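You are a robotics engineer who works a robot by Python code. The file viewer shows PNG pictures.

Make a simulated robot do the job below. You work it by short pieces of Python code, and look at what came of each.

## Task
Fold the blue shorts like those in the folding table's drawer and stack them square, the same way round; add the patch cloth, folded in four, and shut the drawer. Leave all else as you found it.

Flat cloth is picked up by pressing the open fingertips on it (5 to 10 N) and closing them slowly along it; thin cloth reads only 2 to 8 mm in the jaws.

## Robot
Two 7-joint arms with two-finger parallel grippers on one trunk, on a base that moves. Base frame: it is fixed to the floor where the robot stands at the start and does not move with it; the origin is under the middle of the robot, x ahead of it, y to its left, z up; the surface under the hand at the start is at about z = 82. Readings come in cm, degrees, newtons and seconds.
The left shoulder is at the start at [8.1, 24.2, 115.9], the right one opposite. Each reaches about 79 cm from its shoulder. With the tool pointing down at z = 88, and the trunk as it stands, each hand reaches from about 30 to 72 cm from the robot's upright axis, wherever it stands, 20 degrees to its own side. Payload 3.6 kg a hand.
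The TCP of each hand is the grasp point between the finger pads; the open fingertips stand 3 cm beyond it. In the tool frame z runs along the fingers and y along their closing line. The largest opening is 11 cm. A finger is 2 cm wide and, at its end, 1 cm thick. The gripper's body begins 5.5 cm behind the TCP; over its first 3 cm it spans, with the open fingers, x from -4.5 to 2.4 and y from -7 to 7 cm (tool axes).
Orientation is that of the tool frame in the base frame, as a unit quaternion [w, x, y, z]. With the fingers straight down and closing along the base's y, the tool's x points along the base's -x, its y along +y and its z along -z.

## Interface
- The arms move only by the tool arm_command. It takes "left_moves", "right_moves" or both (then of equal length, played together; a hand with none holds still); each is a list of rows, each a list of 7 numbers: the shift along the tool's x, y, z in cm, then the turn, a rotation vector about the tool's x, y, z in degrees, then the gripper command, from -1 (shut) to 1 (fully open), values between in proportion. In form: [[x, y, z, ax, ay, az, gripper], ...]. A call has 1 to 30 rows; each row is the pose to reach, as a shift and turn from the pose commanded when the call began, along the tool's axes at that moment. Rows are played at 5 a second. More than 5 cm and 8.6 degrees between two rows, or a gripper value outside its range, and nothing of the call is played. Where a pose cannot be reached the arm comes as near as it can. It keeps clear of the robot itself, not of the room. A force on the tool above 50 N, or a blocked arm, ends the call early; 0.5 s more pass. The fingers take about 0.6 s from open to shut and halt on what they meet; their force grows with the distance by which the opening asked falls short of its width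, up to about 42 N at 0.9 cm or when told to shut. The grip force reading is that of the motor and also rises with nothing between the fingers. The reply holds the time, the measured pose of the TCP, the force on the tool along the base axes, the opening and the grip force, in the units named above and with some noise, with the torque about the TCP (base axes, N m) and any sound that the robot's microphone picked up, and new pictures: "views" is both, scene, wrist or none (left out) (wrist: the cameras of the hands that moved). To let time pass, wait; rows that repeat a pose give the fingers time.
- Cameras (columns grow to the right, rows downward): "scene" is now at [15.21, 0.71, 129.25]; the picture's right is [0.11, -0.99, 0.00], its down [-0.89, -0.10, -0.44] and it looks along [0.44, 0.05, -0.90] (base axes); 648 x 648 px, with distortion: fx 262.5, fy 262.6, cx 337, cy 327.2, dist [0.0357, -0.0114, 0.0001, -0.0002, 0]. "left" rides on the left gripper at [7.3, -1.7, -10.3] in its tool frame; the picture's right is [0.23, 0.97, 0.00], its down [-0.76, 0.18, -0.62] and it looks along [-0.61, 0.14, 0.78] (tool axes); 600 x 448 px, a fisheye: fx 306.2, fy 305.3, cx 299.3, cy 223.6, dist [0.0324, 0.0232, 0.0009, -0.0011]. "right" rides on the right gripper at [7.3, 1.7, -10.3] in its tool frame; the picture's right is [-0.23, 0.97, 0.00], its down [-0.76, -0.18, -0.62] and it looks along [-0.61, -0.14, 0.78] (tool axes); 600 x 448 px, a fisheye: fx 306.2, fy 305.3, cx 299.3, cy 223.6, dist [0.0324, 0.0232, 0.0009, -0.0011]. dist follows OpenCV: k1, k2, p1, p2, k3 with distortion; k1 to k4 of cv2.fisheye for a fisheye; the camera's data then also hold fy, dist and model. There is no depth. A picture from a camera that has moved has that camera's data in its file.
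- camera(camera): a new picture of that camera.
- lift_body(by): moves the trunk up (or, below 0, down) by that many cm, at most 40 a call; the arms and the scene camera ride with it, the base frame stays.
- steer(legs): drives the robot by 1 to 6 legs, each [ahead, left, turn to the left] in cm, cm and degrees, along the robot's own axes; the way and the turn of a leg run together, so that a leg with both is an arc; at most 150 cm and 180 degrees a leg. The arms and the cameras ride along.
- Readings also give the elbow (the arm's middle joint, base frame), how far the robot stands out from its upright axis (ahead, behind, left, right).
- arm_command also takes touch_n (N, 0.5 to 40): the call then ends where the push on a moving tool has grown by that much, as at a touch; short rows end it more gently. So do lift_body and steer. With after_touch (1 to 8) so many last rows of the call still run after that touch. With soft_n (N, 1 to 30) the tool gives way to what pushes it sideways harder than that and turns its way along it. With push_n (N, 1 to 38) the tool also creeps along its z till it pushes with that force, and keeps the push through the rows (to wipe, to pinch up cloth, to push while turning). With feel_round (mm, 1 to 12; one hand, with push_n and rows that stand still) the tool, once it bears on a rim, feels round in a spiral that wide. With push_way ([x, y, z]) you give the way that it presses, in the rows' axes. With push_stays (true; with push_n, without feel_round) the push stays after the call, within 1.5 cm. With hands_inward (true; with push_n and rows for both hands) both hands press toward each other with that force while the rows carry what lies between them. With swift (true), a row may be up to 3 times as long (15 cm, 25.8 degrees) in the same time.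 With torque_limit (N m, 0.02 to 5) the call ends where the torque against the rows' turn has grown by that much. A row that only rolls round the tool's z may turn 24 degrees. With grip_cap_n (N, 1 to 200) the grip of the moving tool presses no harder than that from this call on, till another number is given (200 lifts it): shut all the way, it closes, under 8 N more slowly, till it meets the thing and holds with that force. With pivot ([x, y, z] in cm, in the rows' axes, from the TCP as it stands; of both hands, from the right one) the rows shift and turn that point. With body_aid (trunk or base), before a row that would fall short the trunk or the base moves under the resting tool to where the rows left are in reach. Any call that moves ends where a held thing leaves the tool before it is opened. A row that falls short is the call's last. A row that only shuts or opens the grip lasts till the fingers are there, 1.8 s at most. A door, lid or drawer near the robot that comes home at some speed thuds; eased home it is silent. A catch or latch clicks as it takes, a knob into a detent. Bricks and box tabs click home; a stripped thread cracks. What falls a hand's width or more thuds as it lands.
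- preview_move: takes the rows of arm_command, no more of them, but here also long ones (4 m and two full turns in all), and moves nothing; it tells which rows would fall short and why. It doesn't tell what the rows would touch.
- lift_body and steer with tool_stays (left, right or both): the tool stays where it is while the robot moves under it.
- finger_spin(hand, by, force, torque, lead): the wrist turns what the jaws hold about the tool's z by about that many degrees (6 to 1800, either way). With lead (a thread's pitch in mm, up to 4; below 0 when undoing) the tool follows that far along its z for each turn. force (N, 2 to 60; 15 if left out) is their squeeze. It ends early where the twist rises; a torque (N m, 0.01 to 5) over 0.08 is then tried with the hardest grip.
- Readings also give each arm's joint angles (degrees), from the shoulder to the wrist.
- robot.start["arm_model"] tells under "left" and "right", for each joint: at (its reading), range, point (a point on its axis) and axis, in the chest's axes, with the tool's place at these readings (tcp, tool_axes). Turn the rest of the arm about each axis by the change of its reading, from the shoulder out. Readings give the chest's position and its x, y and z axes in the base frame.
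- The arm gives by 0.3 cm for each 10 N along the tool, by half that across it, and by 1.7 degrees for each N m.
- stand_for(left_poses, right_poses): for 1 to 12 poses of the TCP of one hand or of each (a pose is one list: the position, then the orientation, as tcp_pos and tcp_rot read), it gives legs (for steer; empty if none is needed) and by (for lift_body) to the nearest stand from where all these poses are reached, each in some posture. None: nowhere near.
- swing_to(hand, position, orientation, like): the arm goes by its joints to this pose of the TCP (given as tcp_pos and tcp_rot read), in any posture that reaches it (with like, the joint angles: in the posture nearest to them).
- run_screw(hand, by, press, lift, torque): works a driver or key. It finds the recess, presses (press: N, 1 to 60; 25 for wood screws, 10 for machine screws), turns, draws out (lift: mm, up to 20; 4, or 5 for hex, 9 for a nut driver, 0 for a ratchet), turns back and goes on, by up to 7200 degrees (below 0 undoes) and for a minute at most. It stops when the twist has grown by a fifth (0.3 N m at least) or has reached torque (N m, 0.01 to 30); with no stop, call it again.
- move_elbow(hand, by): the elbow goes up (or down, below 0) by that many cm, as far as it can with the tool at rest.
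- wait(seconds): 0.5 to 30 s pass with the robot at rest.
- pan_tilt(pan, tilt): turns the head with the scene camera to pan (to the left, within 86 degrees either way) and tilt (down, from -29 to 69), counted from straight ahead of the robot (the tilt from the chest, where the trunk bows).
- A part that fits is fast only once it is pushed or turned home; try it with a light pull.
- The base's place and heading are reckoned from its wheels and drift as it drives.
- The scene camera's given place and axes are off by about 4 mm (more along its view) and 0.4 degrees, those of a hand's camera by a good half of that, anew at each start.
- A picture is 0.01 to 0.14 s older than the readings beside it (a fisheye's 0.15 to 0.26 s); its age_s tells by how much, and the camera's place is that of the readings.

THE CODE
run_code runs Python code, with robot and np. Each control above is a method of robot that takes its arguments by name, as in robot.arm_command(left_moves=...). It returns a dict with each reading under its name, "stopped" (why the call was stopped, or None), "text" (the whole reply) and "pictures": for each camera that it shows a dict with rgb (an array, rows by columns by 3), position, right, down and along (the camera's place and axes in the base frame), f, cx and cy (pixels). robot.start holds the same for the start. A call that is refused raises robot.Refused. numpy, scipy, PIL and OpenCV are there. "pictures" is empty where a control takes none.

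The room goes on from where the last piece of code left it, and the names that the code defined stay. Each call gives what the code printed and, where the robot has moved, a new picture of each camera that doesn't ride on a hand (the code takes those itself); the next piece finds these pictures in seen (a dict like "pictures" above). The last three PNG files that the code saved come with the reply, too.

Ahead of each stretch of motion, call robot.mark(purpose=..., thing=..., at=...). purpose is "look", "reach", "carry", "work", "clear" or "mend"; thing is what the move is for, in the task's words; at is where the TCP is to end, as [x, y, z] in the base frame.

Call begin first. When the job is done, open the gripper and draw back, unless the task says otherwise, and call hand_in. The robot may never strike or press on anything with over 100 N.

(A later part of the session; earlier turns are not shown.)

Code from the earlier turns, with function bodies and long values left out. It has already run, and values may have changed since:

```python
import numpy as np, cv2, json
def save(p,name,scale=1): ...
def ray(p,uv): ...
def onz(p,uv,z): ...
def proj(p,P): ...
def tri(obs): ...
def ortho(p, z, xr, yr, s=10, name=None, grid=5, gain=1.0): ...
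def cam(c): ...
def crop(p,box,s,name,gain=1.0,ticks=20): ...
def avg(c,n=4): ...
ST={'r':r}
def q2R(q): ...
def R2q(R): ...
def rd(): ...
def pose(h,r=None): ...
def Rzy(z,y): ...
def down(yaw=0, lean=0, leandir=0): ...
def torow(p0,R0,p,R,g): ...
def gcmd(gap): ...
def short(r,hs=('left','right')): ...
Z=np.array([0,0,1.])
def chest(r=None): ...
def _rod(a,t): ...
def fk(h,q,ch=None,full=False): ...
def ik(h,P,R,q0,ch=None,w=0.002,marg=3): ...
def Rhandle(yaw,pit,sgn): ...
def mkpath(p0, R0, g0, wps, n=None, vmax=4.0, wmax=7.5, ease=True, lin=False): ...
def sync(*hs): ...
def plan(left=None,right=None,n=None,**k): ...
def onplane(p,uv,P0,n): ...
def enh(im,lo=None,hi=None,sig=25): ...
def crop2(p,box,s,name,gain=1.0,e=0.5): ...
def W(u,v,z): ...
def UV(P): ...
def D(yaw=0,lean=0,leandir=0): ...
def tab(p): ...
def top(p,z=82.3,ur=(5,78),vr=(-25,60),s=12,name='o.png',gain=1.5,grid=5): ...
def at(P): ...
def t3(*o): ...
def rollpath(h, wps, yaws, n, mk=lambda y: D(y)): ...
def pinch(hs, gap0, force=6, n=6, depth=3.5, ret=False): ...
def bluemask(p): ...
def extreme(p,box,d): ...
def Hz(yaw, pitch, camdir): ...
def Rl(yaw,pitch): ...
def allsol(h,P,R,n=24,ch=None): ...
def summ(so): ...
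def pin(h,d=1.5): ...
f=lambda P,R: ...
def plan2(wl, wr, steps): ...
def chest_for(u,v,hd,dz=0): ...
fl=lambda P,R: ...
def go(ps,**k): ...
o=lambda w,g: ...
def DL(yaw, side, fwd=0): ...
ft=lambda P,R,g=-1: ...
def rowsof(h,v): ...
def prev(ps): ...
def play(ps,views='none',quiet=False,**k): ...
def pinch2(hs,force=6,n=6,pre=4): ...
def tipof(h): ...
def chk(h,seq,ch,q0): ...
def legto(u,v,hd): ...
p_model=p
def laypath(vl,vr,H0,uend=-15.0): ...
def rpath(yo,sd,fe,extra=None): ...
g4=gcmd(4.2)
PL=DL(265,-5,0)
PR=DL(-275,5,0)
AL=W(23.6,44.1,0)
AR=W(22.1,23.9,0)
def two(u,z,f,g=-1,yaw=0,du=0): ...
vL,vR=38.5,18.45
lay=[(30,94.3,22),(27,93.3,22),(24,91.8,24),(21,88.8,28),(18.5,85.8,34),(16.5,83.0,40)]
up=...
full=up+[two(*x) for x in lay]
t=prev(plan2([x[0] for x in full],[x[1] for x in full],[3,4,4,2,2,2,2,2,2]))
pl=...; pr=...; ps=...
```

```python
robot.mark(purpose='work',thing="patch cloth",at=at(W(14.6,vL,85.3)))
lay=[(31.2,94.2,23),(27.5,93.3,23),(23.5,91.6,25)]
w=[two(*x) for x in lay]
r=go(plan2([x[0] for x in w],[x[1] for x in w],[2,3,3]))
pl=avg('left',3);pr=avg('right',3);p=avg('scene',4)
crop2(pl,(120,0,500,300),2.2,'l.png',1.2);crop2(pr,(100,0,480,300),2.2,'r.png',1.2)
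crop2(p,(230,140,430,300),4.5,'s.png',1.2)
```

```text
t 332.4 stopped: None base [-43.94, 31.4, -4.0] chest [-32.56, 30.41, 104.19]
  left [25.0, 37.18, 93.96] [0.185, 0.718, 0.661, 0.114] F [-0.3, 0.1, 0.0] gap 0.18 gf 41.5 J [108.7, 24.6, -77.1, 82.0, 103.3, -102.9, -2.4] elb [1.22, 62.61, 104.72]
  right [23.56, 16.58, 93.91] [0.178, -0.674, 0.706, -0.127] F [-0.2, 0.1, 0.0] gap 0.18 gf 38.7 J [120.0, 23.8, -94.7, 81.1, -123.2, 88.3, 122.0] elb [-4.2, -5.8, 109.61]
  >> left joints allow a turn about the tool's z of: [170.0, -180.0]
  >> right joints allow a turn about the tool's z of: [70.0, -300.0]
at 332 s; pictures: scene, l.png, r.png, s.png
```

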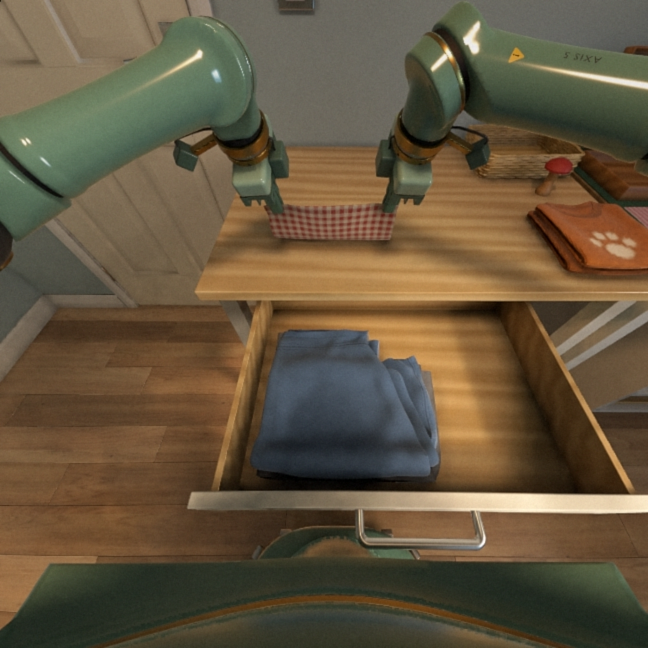

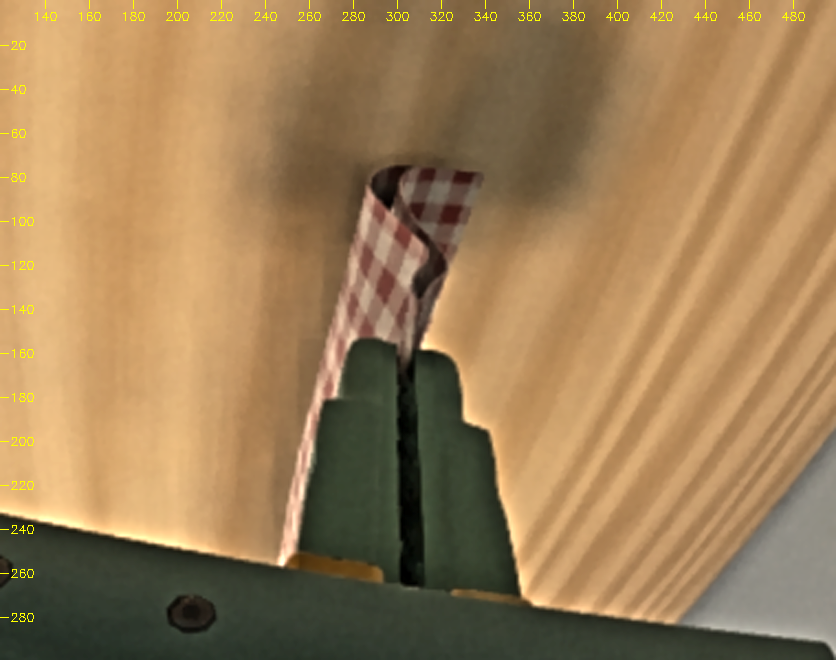

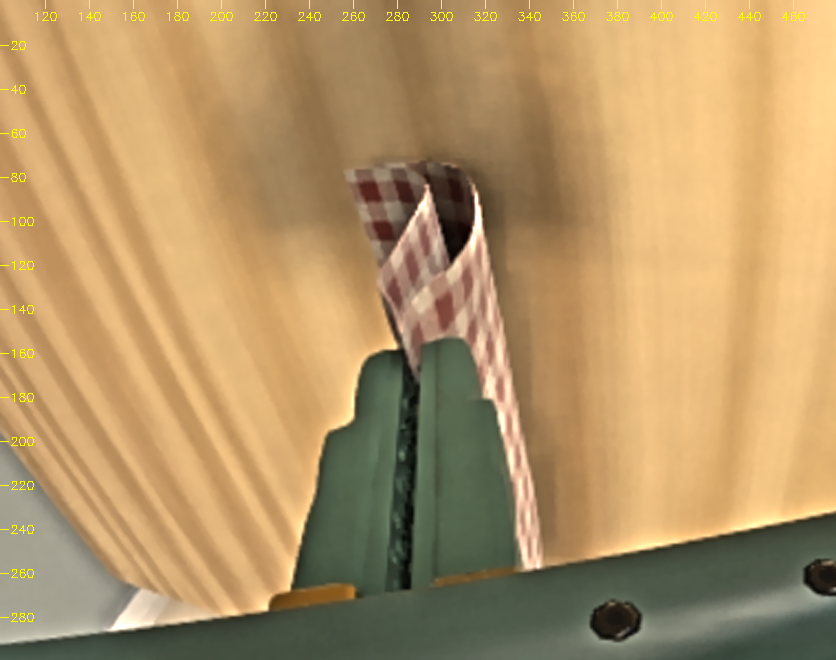

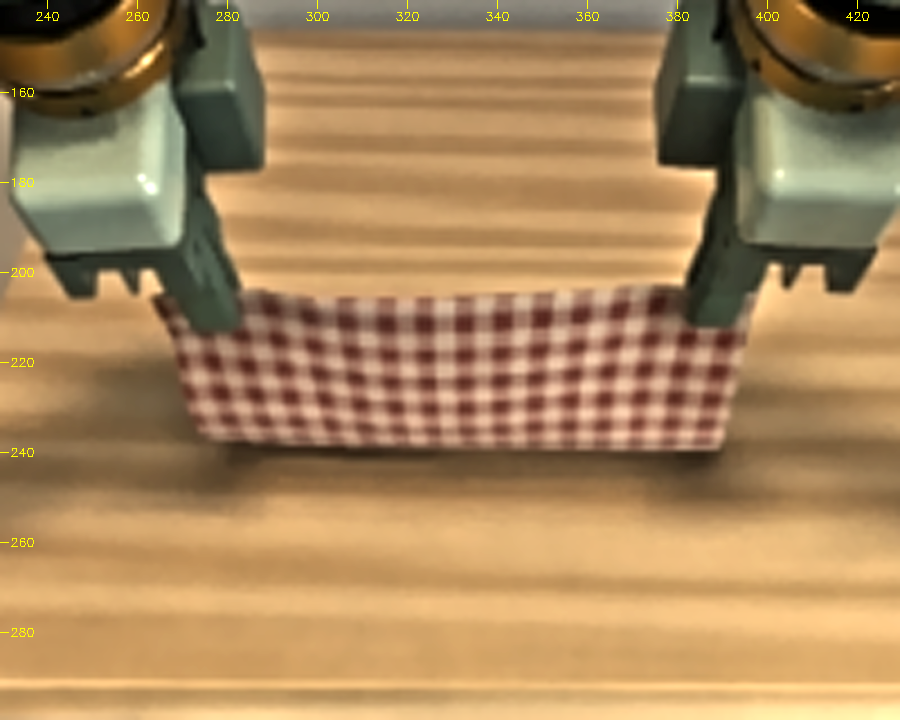

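```python
lay=[(21,88.6,28),(18.5,85.7,33),(16.3,83.2,38)]
w=[two(*x) for x in lay]
r=go(plan2([x[0] for x in w],[x[1] for x in w],[3,3,3]),quiet=True)
print(r['left_force'],r['right_force'],r['stopped'])
robot.mark(purpose='clear',thing="patch cloth",at=at(W(10,vL,91)))
g2=gcmd(1.8)
w=[two(16.0,83.75,38,g2),two(13.6,85.0,36,g2),two(11.5,88.5,30,g2)]
r=go(plan2([x[0] for x in w],[x[1] for x in w],[3,3,3]))
pl=avg('left',3);pr=avg('right',3);p=avg('scene',4)
top(pl,82.3,(8,34),(10,46),24,'o.png',1.2,1)
top(pr,82.3,(8,34),(10,46),24,'o2.png',1.2,1)
crop2(p,(230,190,430,320),4.5,'s.png',1.2)
```

```text
[0.6, 0.0, 1.3] [0.0, 0.2, 0.1] None
t 336.8 stopped: None base [-43.95, 31.4, -4.0] chest [-32.61, 30.4, 104.23]
  left [12.7, 38.02, 90.88] [0.218, 0.713, 0.65, 0.147] F [-0.3, 0.1, 0.2] gap 1.78 gf 0.0 J [106.8, 36.5, -81.8, 119.2, 97.7, -106.3, 24.0] elb [-1.07, 68.7, 103.61]
  right [11.32, 17.38, 90.75] [0.207, -0.668, 0.697, -0.159] F [-0.2, -0.3, -0.3] gap 1.81 gf 0.0 J [119.6, 34.9, -96.4, 118.1, -138.2, 92.4, 147.6] elb [-7.0, -11.2, 108.88]
  >> left joints allow a turn about the tool's z of: [200.0, -150.0]
  >> right joints allow a turn about the tool's z of: [50.0, -350.0]
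at 337 s; pictures: scene, o.png, o2.png, s.png
```

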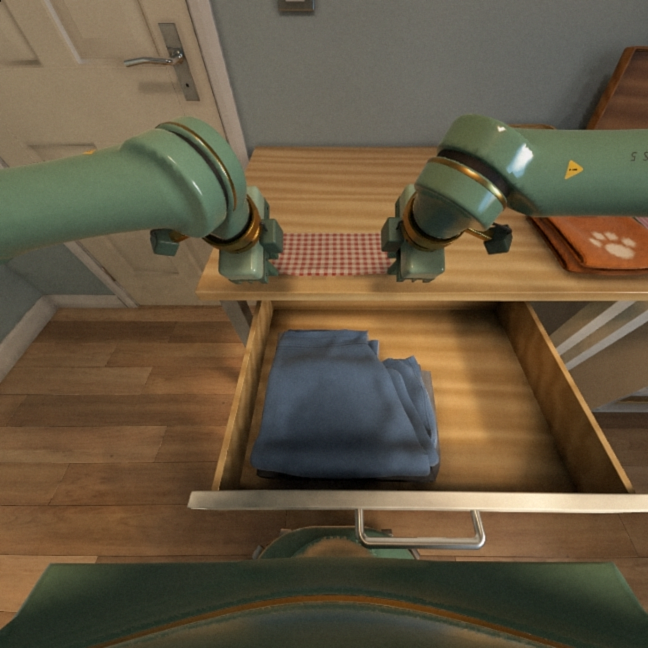

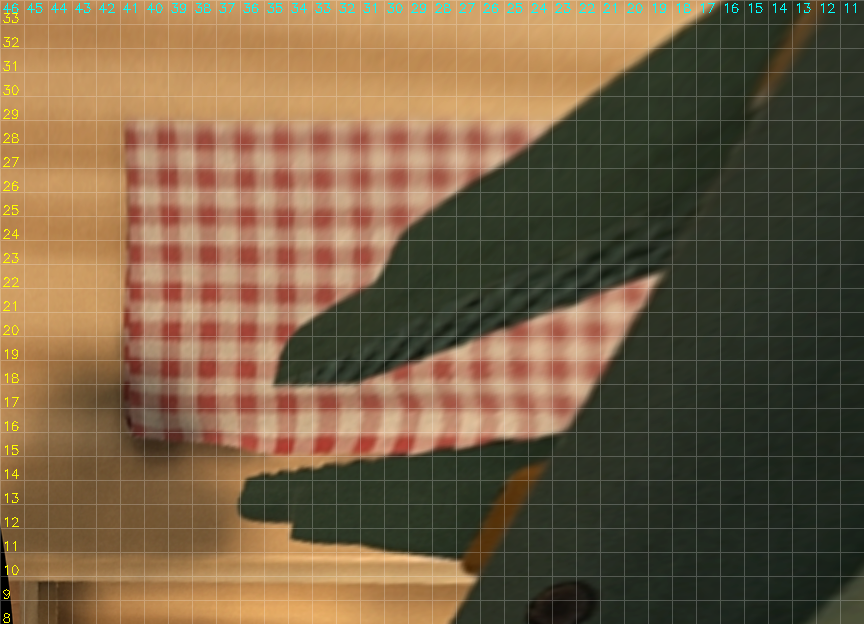

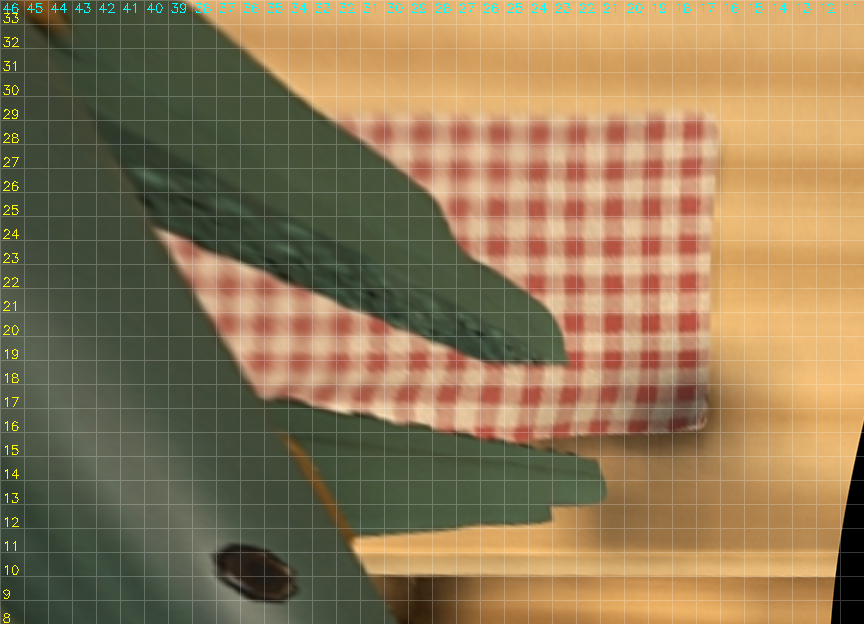

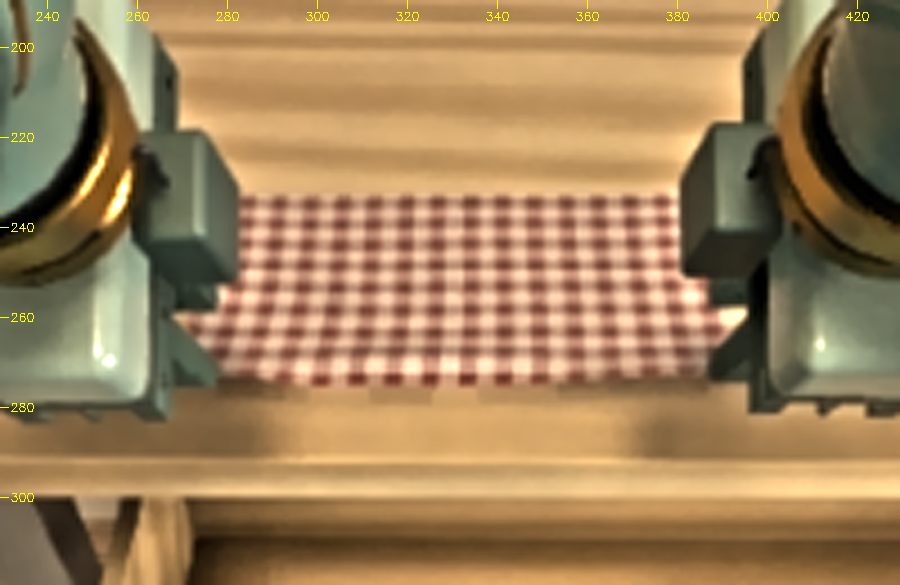

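```python
g5=gcmd(4.8)
RP=DL(-180,0,5)
A=W(21.3,28.6,0)
wr=[ft(W(13.5,21,90.5),DL(-245,4,22),gcmd(3)),ft(W(19,27,89),DL(-195,1,9),g5),ft(A+Z*85.3,RP,g5)]
wl=[ft(W(8,43,91.5),DL(270,-7,22),g2),ft(W(2,53,93),DL(270,-8,12),g2),ft(W(0,57,93),DL(270,-8,8),g2)]
ps=plan2(wl,wr,[4,7,4]);print(prev(ps))
rest=[ft(A+Z*81.8,RP),ft(A+Z*94,RP),ft(W(8,35,94),DL(-180,5,3)),ft(W(-4.6,40,88),DL(-180,10,0)),ft(W(-4.6,34.5,84),DL(-180,15,0)),ft(W(-4.6,25,76),DL(-180,38,0))]
print(prev(plan2(wl+[wl[-1]]*6,wr+rest,[4,7,4,2,4,4,4,3,5])))
q0=np.array(ST['r']['right_joint angles'])
for w in wr+rest:
    q0,e=ik('right',w[0],w[1],q0);print(round(e,1),np.round(q0))
```

```text
every row is in reach
every row is in reach
0.0 [ 124.   27.  -97.  103. -124.   93.  114.]
0.0 [ 122.    5. -101.   64. -111.   99.   42.]
0.0 [ 117.   -5. -103.   44. -108.  101.   16.]
0.0 [ 113.   -5. -104.   44. -109.   97.   19.]
0.0 [ 125.   -9. -104.   34. -106.  112.    5.]
0.0 [ 126.    1.  -91.   76. -108.  107.   41.]
0.0 [ 115.   -1.  -86.   99. -115.  100.   70.]
0.0 [ 108.   12.  -87.  114. -120.   93.   74.]
0.0 [  85.   46.  -87.  129. -121.   61.   64.]
at 337 s; pictures: scene
```

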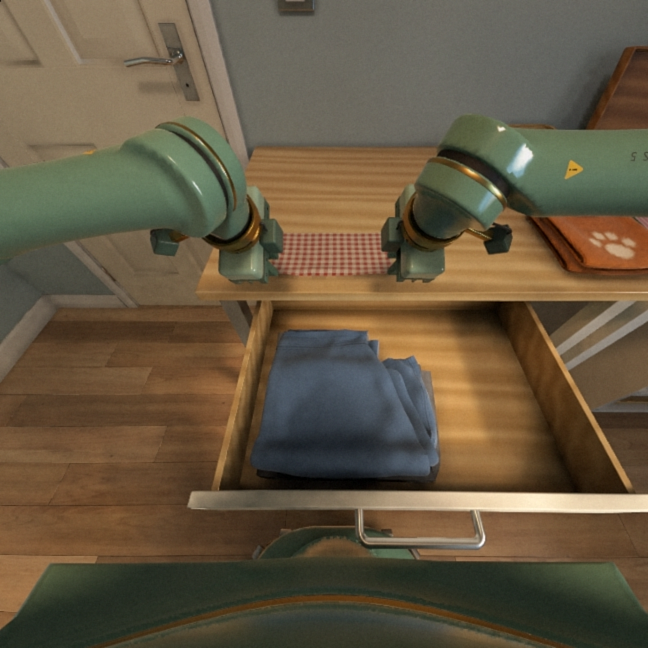

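```python
robot.mark(purpose='reach',thing="patch cloth",at=at(A+Z*85.3))
r=go(ps)
pr=avg('right',3);p=avg('scene',4)
top(pr,82.3,(10,34),(10,46),24,'o.png',1.2,1)
top(p,82.3,(10,34),(10,46),24,'o2.png',1.2,1)
print(UV(tipof('right')))
```

```text
t 340.3 stopped: None base [-43.95, 31.4, -4.0] chest [-32.58, 30.41, 104.22]
  left [3.59, 57.26, 95.67] [0.099, 0.73, 0.677, -0.002] F [-0.5, 0.0, 0.1] gap 1.78 gf 0.1 J [115.1, 72.9, -75.8, 126.3, 141.1, -115.9, 3.7] elb [-15.29, 82.52, 105.9]
  right [22.97, 27.06, 87.86] [0.001, 0.999, -0.033, 0.041] F [-0.1, 0.1, -0.2] gap 4.81 gf 0.0 J [118.1, -5.5, -107.3, 43.5, -103.3, 98.5, 16.6] elb [-1.73, 9.7, 108.3]
  >> left joints allow a turn about the tool's z of: [210.0, -180.0]
  >> right joints allow a turn about the tool's z of: [160.0, -190.0]
[21.3 28.6 85.3]
at 340 s; pictures: scene, o.png, o2.png
```

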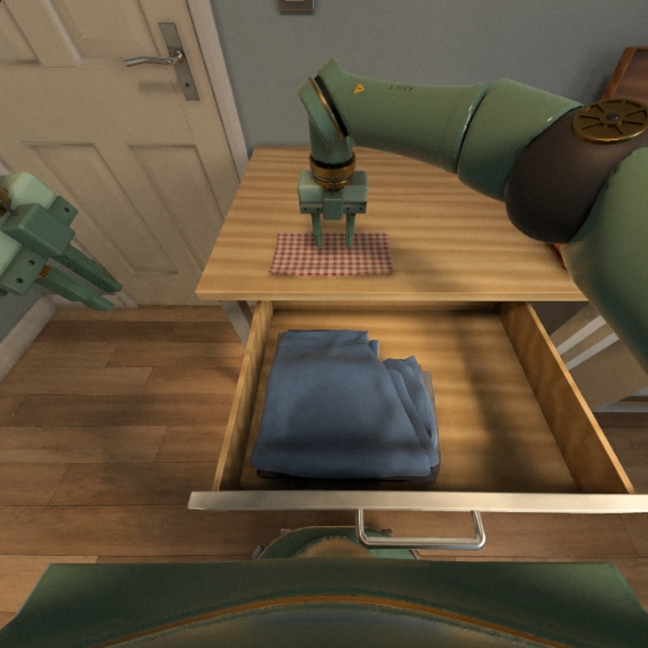

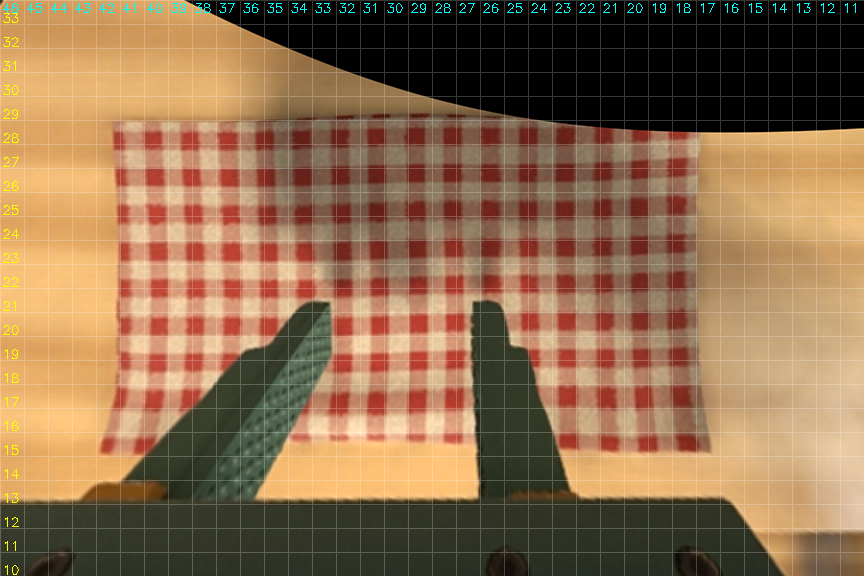

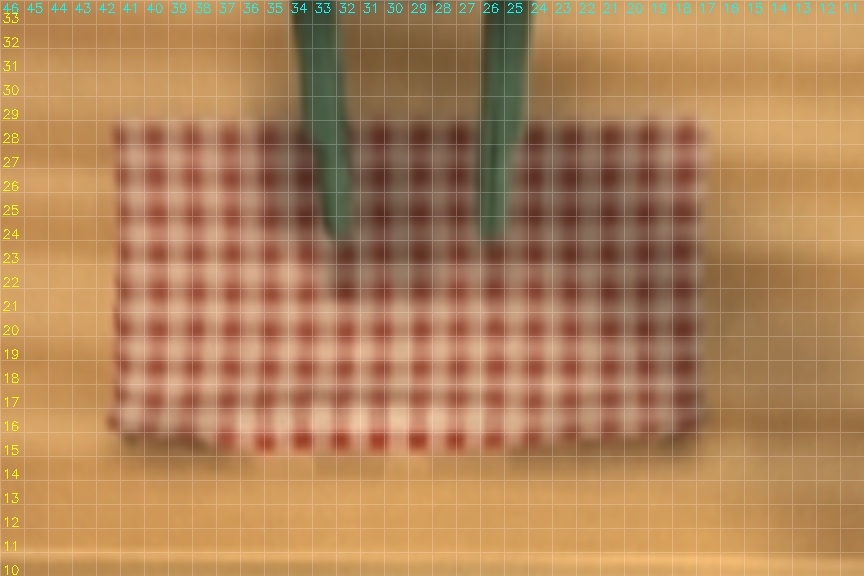

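```python
A=W(21.8,29.0,0)
r=go(plan2(None,[ft(A+Z*82.8,RP,g5)],[3]),quiet=True)
r=pinch2(['right'],force=7,n=8,pre=4)
print(UV(tipof('right')))
pr=avg('right',3);p=avg('scene',4)
crop2(pr,(60,0,540,320),1.9,'r.png',1.2)
crop2(p,(250,190,420,310),5,'s.png',1.2)
```

```text
t 349.0 stopped: None base [-43.95, 31.4, -4.0] chest [-32.65, 30.43, 104.24]
  right [23.57, 27.43, 85.25] [0.0, 0.999, -0.035, 0.042] F [-0.1, -0.2, 7.5] gap 0.7 gf 8.3 J [114.6, -7.6, -107.7, 39.2, -103.6, 96.1, 15.9] elb [-1.6, 10.81, 106.4]
  >> right joints allow a turn about the tool's z of: [160.0, -190.0]
[21.85 29.02 82.26]
at 349 s; pictures: scene, r.png, s.png
```

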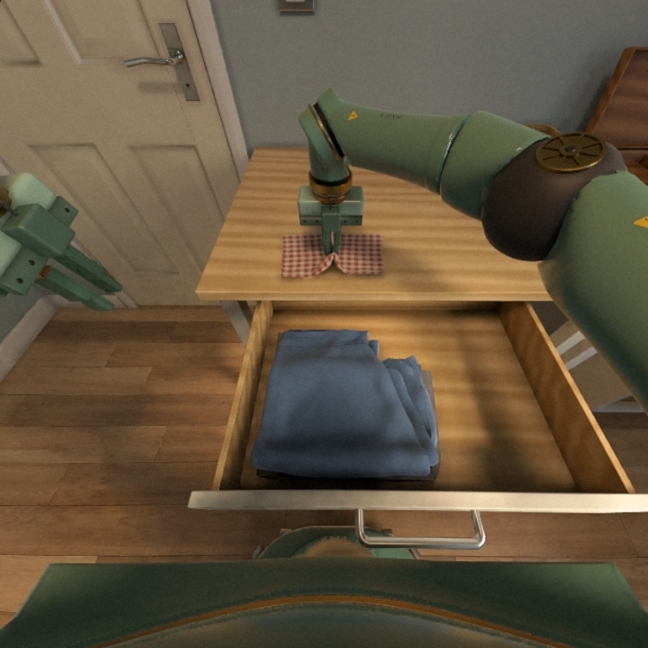

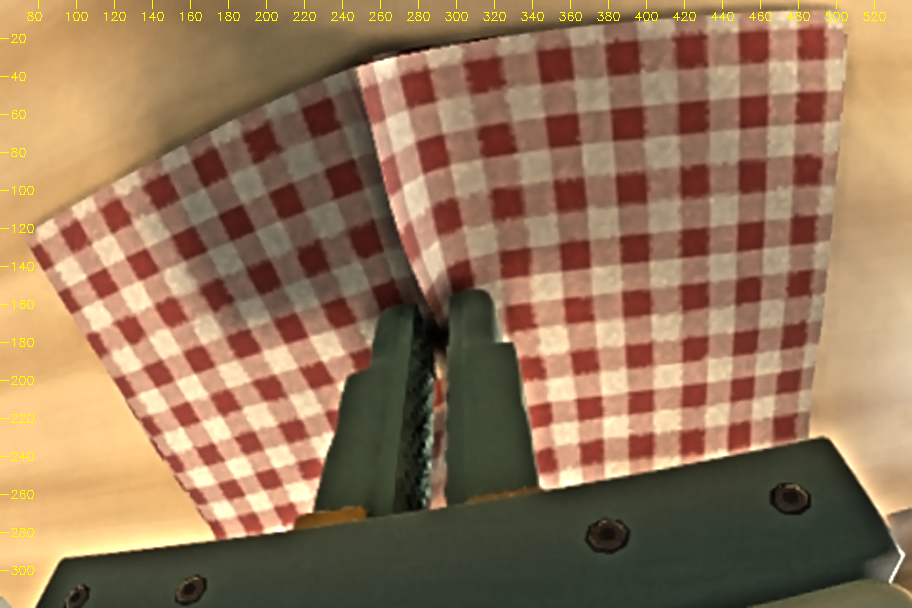

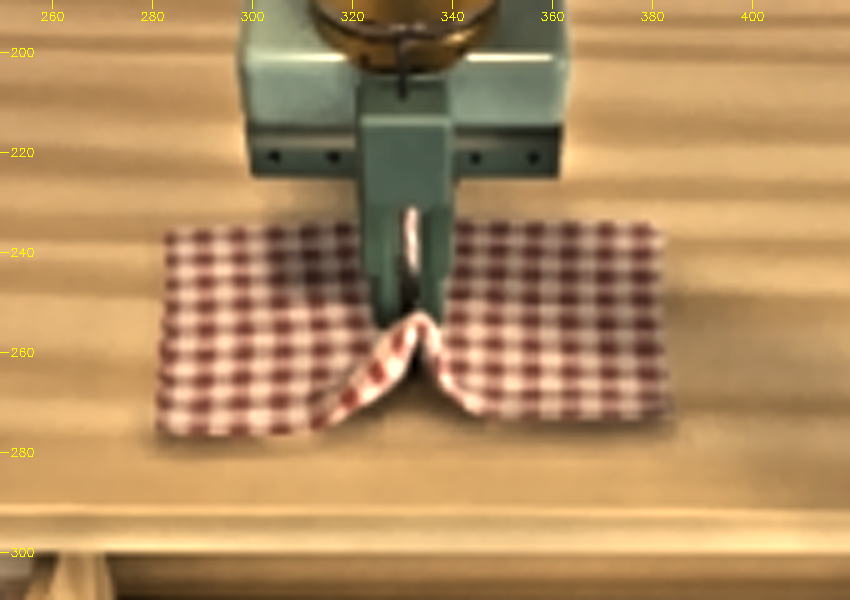

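```python
r=robot.wait(seconds=0.5); short(r,['right'])
pr=avg('right',3)
crop2(pr,(200,0,400,280),3.4,'r.png',1.2)
```

```text
t 349.5 stopped: None base [-43.95, 31.4, -4.0] chest [-32.65, 30.43, 104.24]
  right [23.57, 27.43, 85.25] [0.0, 0.999, -0.035, 0.042] F [-0.2, -0.1, 7.4] gap 0.7 gf 7.4 J [114.6, -7.6, -107.7, 39.2, -103.6, 96.1, 15.9] elb [-1.6, 10.81, 106.4]
at 350 s; pictures: scene, r.png
```

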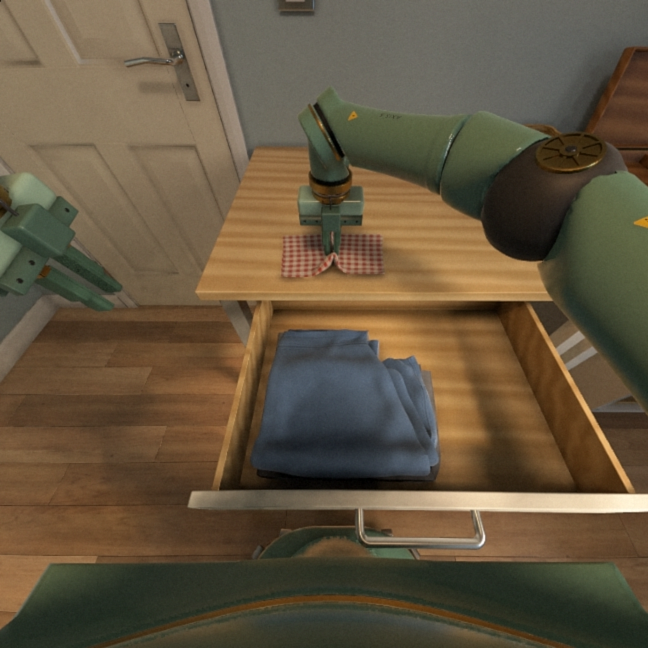

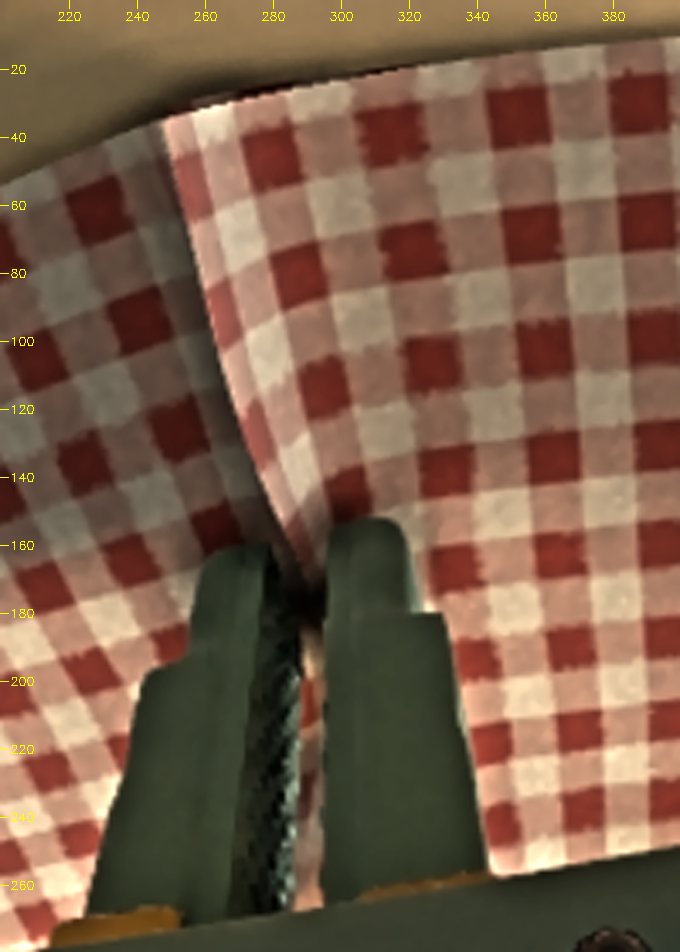

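```python
robot.mark(purpose='carry',thing="patch cloth",at=at(W(-4.6,26.5,79)))
wr=[ft(A+Z*82.8,RP),ft(A+Z*86,RP),ft(W(20.5,29.3,92.5),RP),ft(W(14,32,95),DL(-180,3,4)),ft(W(3,38,93.5),DL(-180,7,1)),ft(W(-4.4,40,88.3),DL(-180,10,0))]
r=go(plan2(None,wr[:3],[3,3,3]))
pr=avg('right',3);p=avg('scene',4)
crop2(pr,(100,0,500,320),2.2,'r.png',1.2)
crop2(p,(250,130,420,300),5,'s.png',1.2)
```

```text
t 351.8 stopped: None base [-43.95, 31.4, -4.0] chest [-32.6, 30.42, 104.2]
  right [22.2, 27.92, 95.23] [0.002, 0.998, -0.034, 0.044] F [0.0, -0.2, -0.2] gap 0.3 gf 41.8 J [125.8, -7.3, -107.1, 41.0, -101.4, 106.4, 11.9] elb [-2.69, 10.81, 112.29]
  >> right joints allow a turn about the tool's z of: [160.0, -180.0]
at 352 s; pictures: scene, r.png, s.png
```

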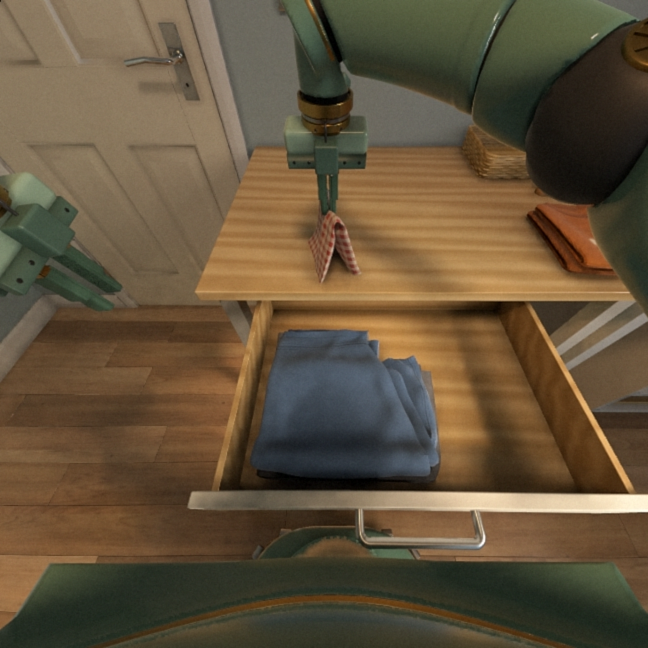

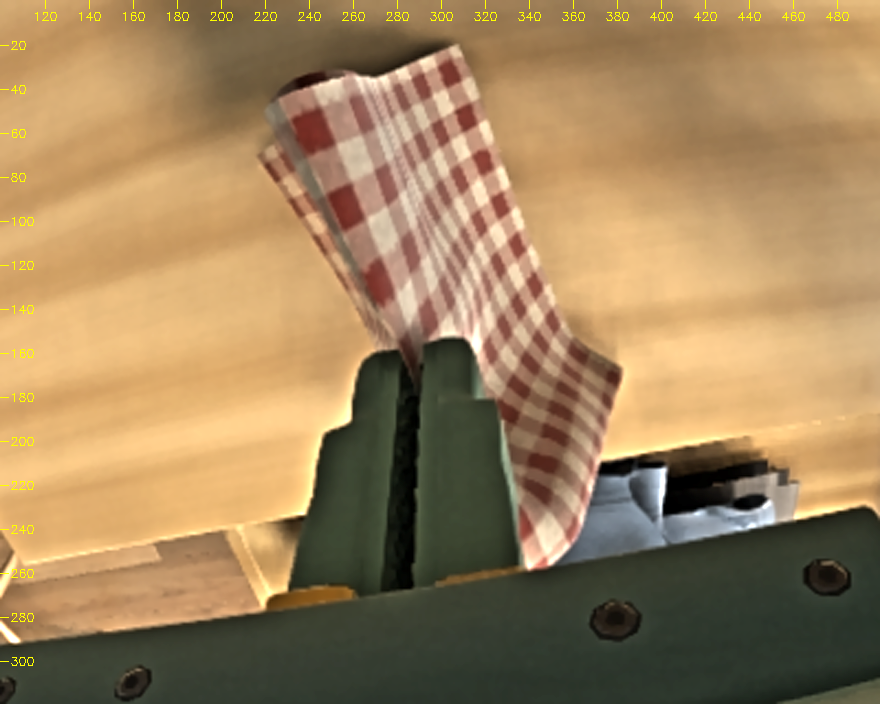

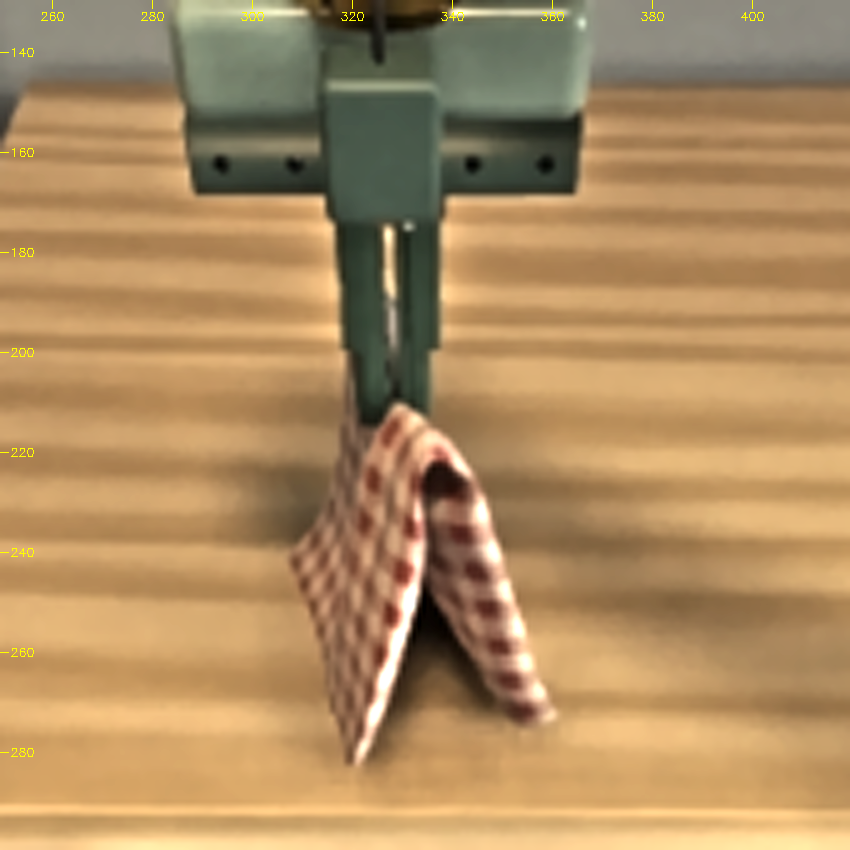

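```python
r=go(plan2(None,wr[3:],[4,5,5]))
pr=avg('right',3);p=avg('scene',4);pl=avg('left',3)
crop2(pr,(100,0,500,320),2.2,'r.png',1.2)
crop2(p,(190,250,450,490),3.6,'s.png',1.2)
crop2(pl,(0,0,600,448),1.5,'l.png',1.2)
```

```text
t 355.2 stopped: None base [-43.94, 31.4, -4.0] chest [-32.6, 30.42, 104.2]
  right [-1.72, 39.64, 90.89] [-0.086, 0.996, -0.033, 0.003] F [-0.1, 0.0, -0.1] gap 0.3 gf 42.4 J [122.0, -1.0, -92.0, 99.3, -104.6, 90.3, 72.8] elb [-2.08, 7.49, 111.2]
  >> right joints allow a turn about the tool's z of: [130.0, -240.0]
at 356 s; pictures: scene, r.png, s.png, l.png
```

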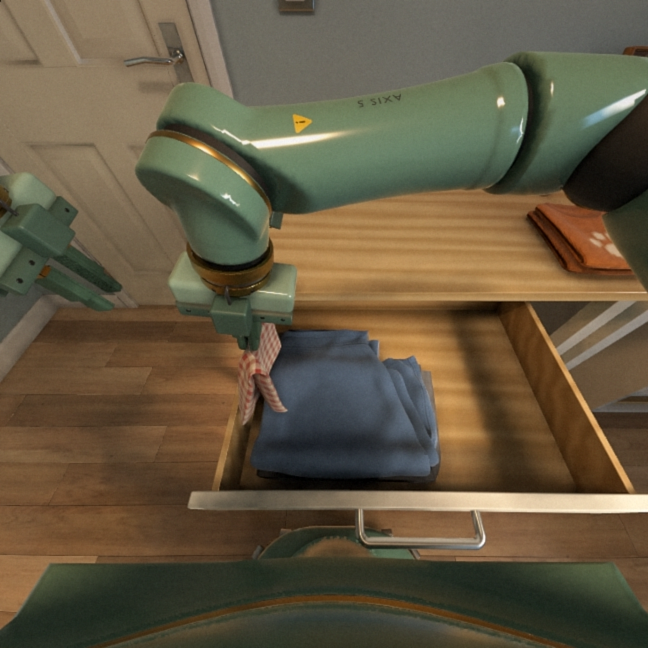

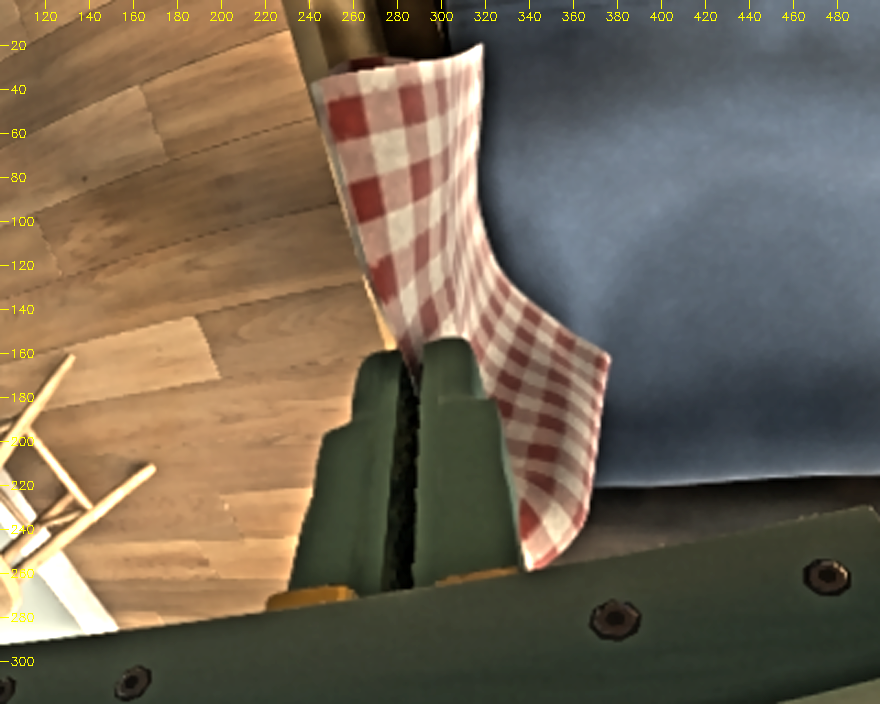

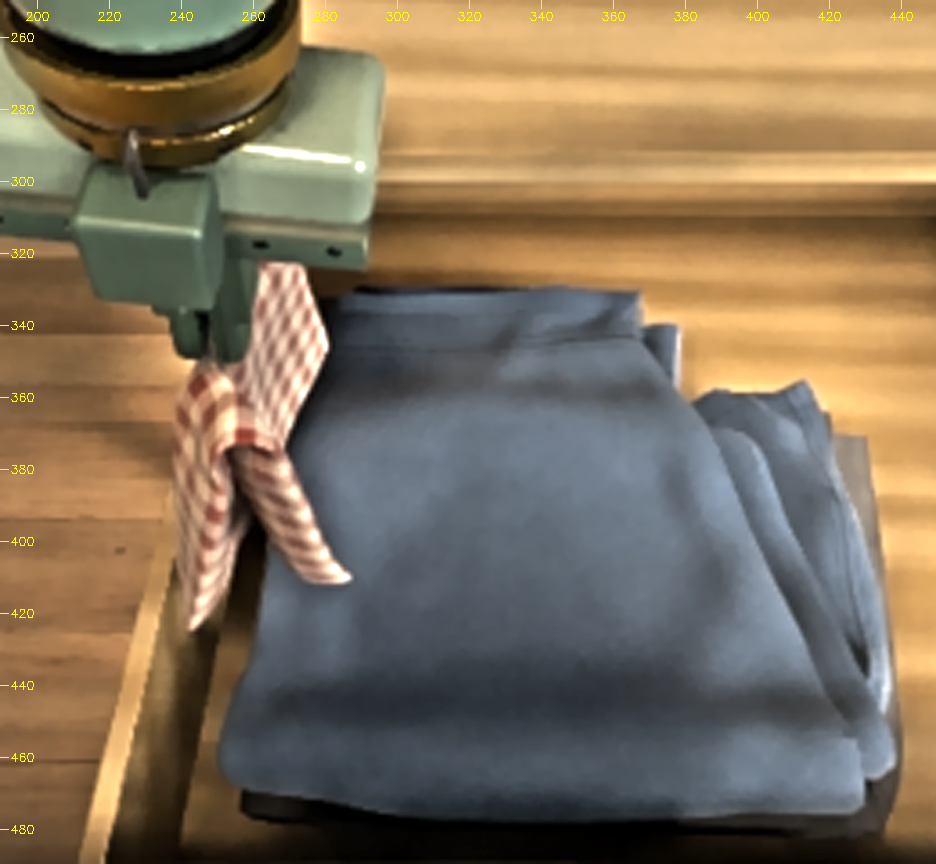

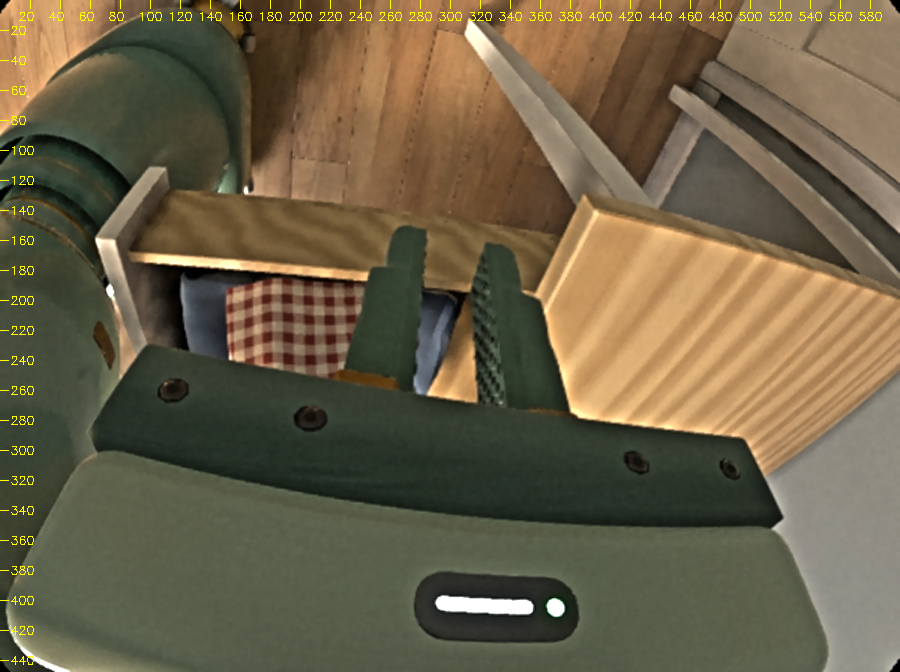

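```python
print('R near',t3((pr,(377,163)),(p,(287,410))))
print('R far',t3((pr,(319,20)),(p,(281,345))))
print('L near',t3((pl,(151.5,191)),(p,(242.5,425))))
print('fold near',t3((pr,(345,258)),(p,(257,372))))
print(UV(tipof('right')))
# stack heights
print('band R',t3((p,(367,331)),(p_model if False else p,(367,331))) if False else '')
```

```text
R near (array([-9.73, 35.92, 77.9 ]), array([0.27, 0.27]))
R far (array([ 2.23, 38.47, 77.47]), array([0.34, 0.34]))
L near (array([-12.19,  41.75,  78.64]), array([0.15, 0.15]))
fold near (array([-8.93, 37.89, 89.35]), array([0.31, 0.31]))
[-4.4 40.  88.3]
band R
at 356 s; pictures: none, as the robot has not moved
```

```python
U0=-4.2
wr=[ft(W(U0,39.6,86.3),DL(-180,22,0)),ft(W(U0,37.6,84.9),DL(-180,28,0)),ft(W(U0,34.5,84.3),DL(-180,30,0)),ft(W(U0,31.3,83.4),DL(-180,31,0))]
r=go(plan2(None,wr,[3,2,3,3]))
pr=avg('right',3);p=avg('scene',4);pl=avg('left',3)
crop2(pr,(100,0,500,320),2.2,'r.png',1.2)
crop2(p,(220,280,450,490),4,'s.png',1.2)
crop2(pl,(90,130,330,300),3.6,'l.png',1.2)
```

```text
t 358.7 stopped: None base [-43.95, 31.4, -4.0] chest [-32.62, 30.4, 104.2]
  right [-2.13, 29.93, 85.62] [-0.265, 0.964, -0.033, 0.01] F [0.0, -0.1, -0.3] gap 0.3 gf 41.8 J [105.4, 29.5, -90.9, 125.3, -115.5, 69.2, 77.6] elb [-4.91, -8.7, 102.38]
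  >> right joints allow a turn about the tool's z of: [130.0, -260.0]
at 359 s; pictures: scene, r.png, s.png, l.png
```

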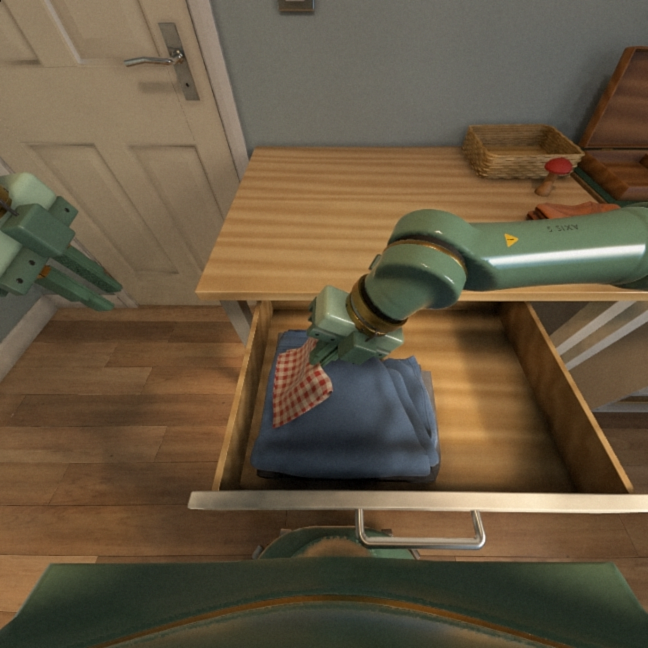

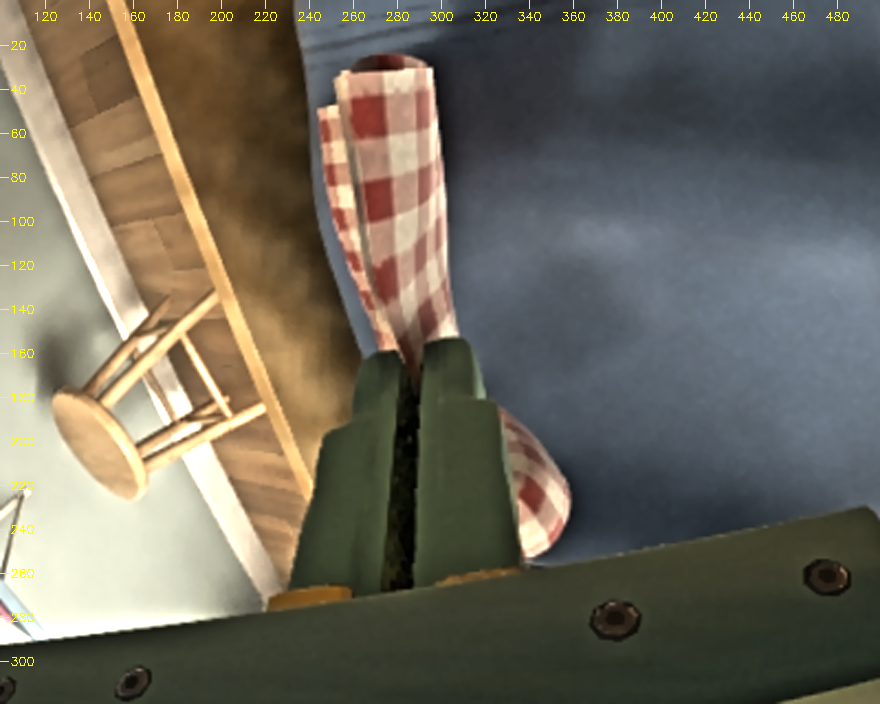

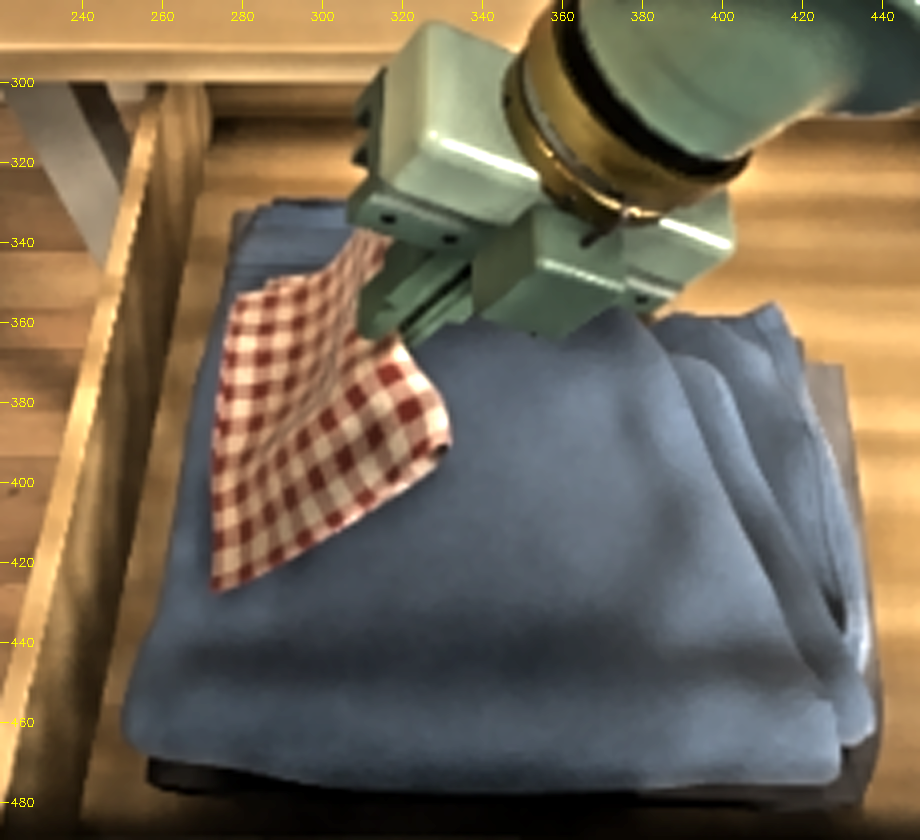

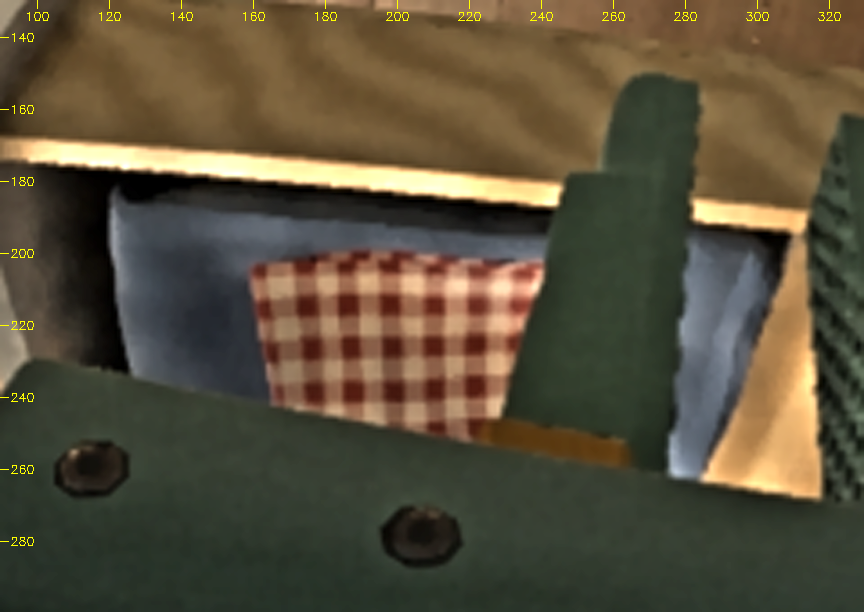

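```python
print('L near',t3((pl,(159.5,203)),(p,(273,426.5))))
wr=[ft(W(U0,28.6,81.0),DL(-180,34,0)),ft(W(U0,26.4,78.5),DL(-180,39,0)),ft(W(U0,24.8,76.3),DL(-180,43,0))]
r=go(plan2(None,wr,[3,3,4]))
pr=avg('right',3);p=avg('scene',4);pl=avg('left',3)
crop2(pr,(100,0,500,320),2.2,'r.png',1.2)
crop2(p,(220,280,450,490),4,'s.png',1.2)
```

```text
L near (array([-11.96,  37.83,  76.61]), array([0.23, 0.23]))
t 361.3 stopped: None base [-43.95, 31.4, -4.0] chest [-32.62, 30.4, 104.2]
  right [-2.57, 22.85, 78.23] [-0.363, 0.931, -0.031, 0.013] F [0.2, 0.4, 0.2] gap 0.3 gf 42.4 J [88.8, 49.4, -93.1, 128.5, -113.9, 49.4, 62.6] elb [-12.91, -17.11, 96.21]
  >> right joints allow a turn about the tool's z of: [160.0, -320.0]
at 361 s; pictures: scene, r.png, s.png
```

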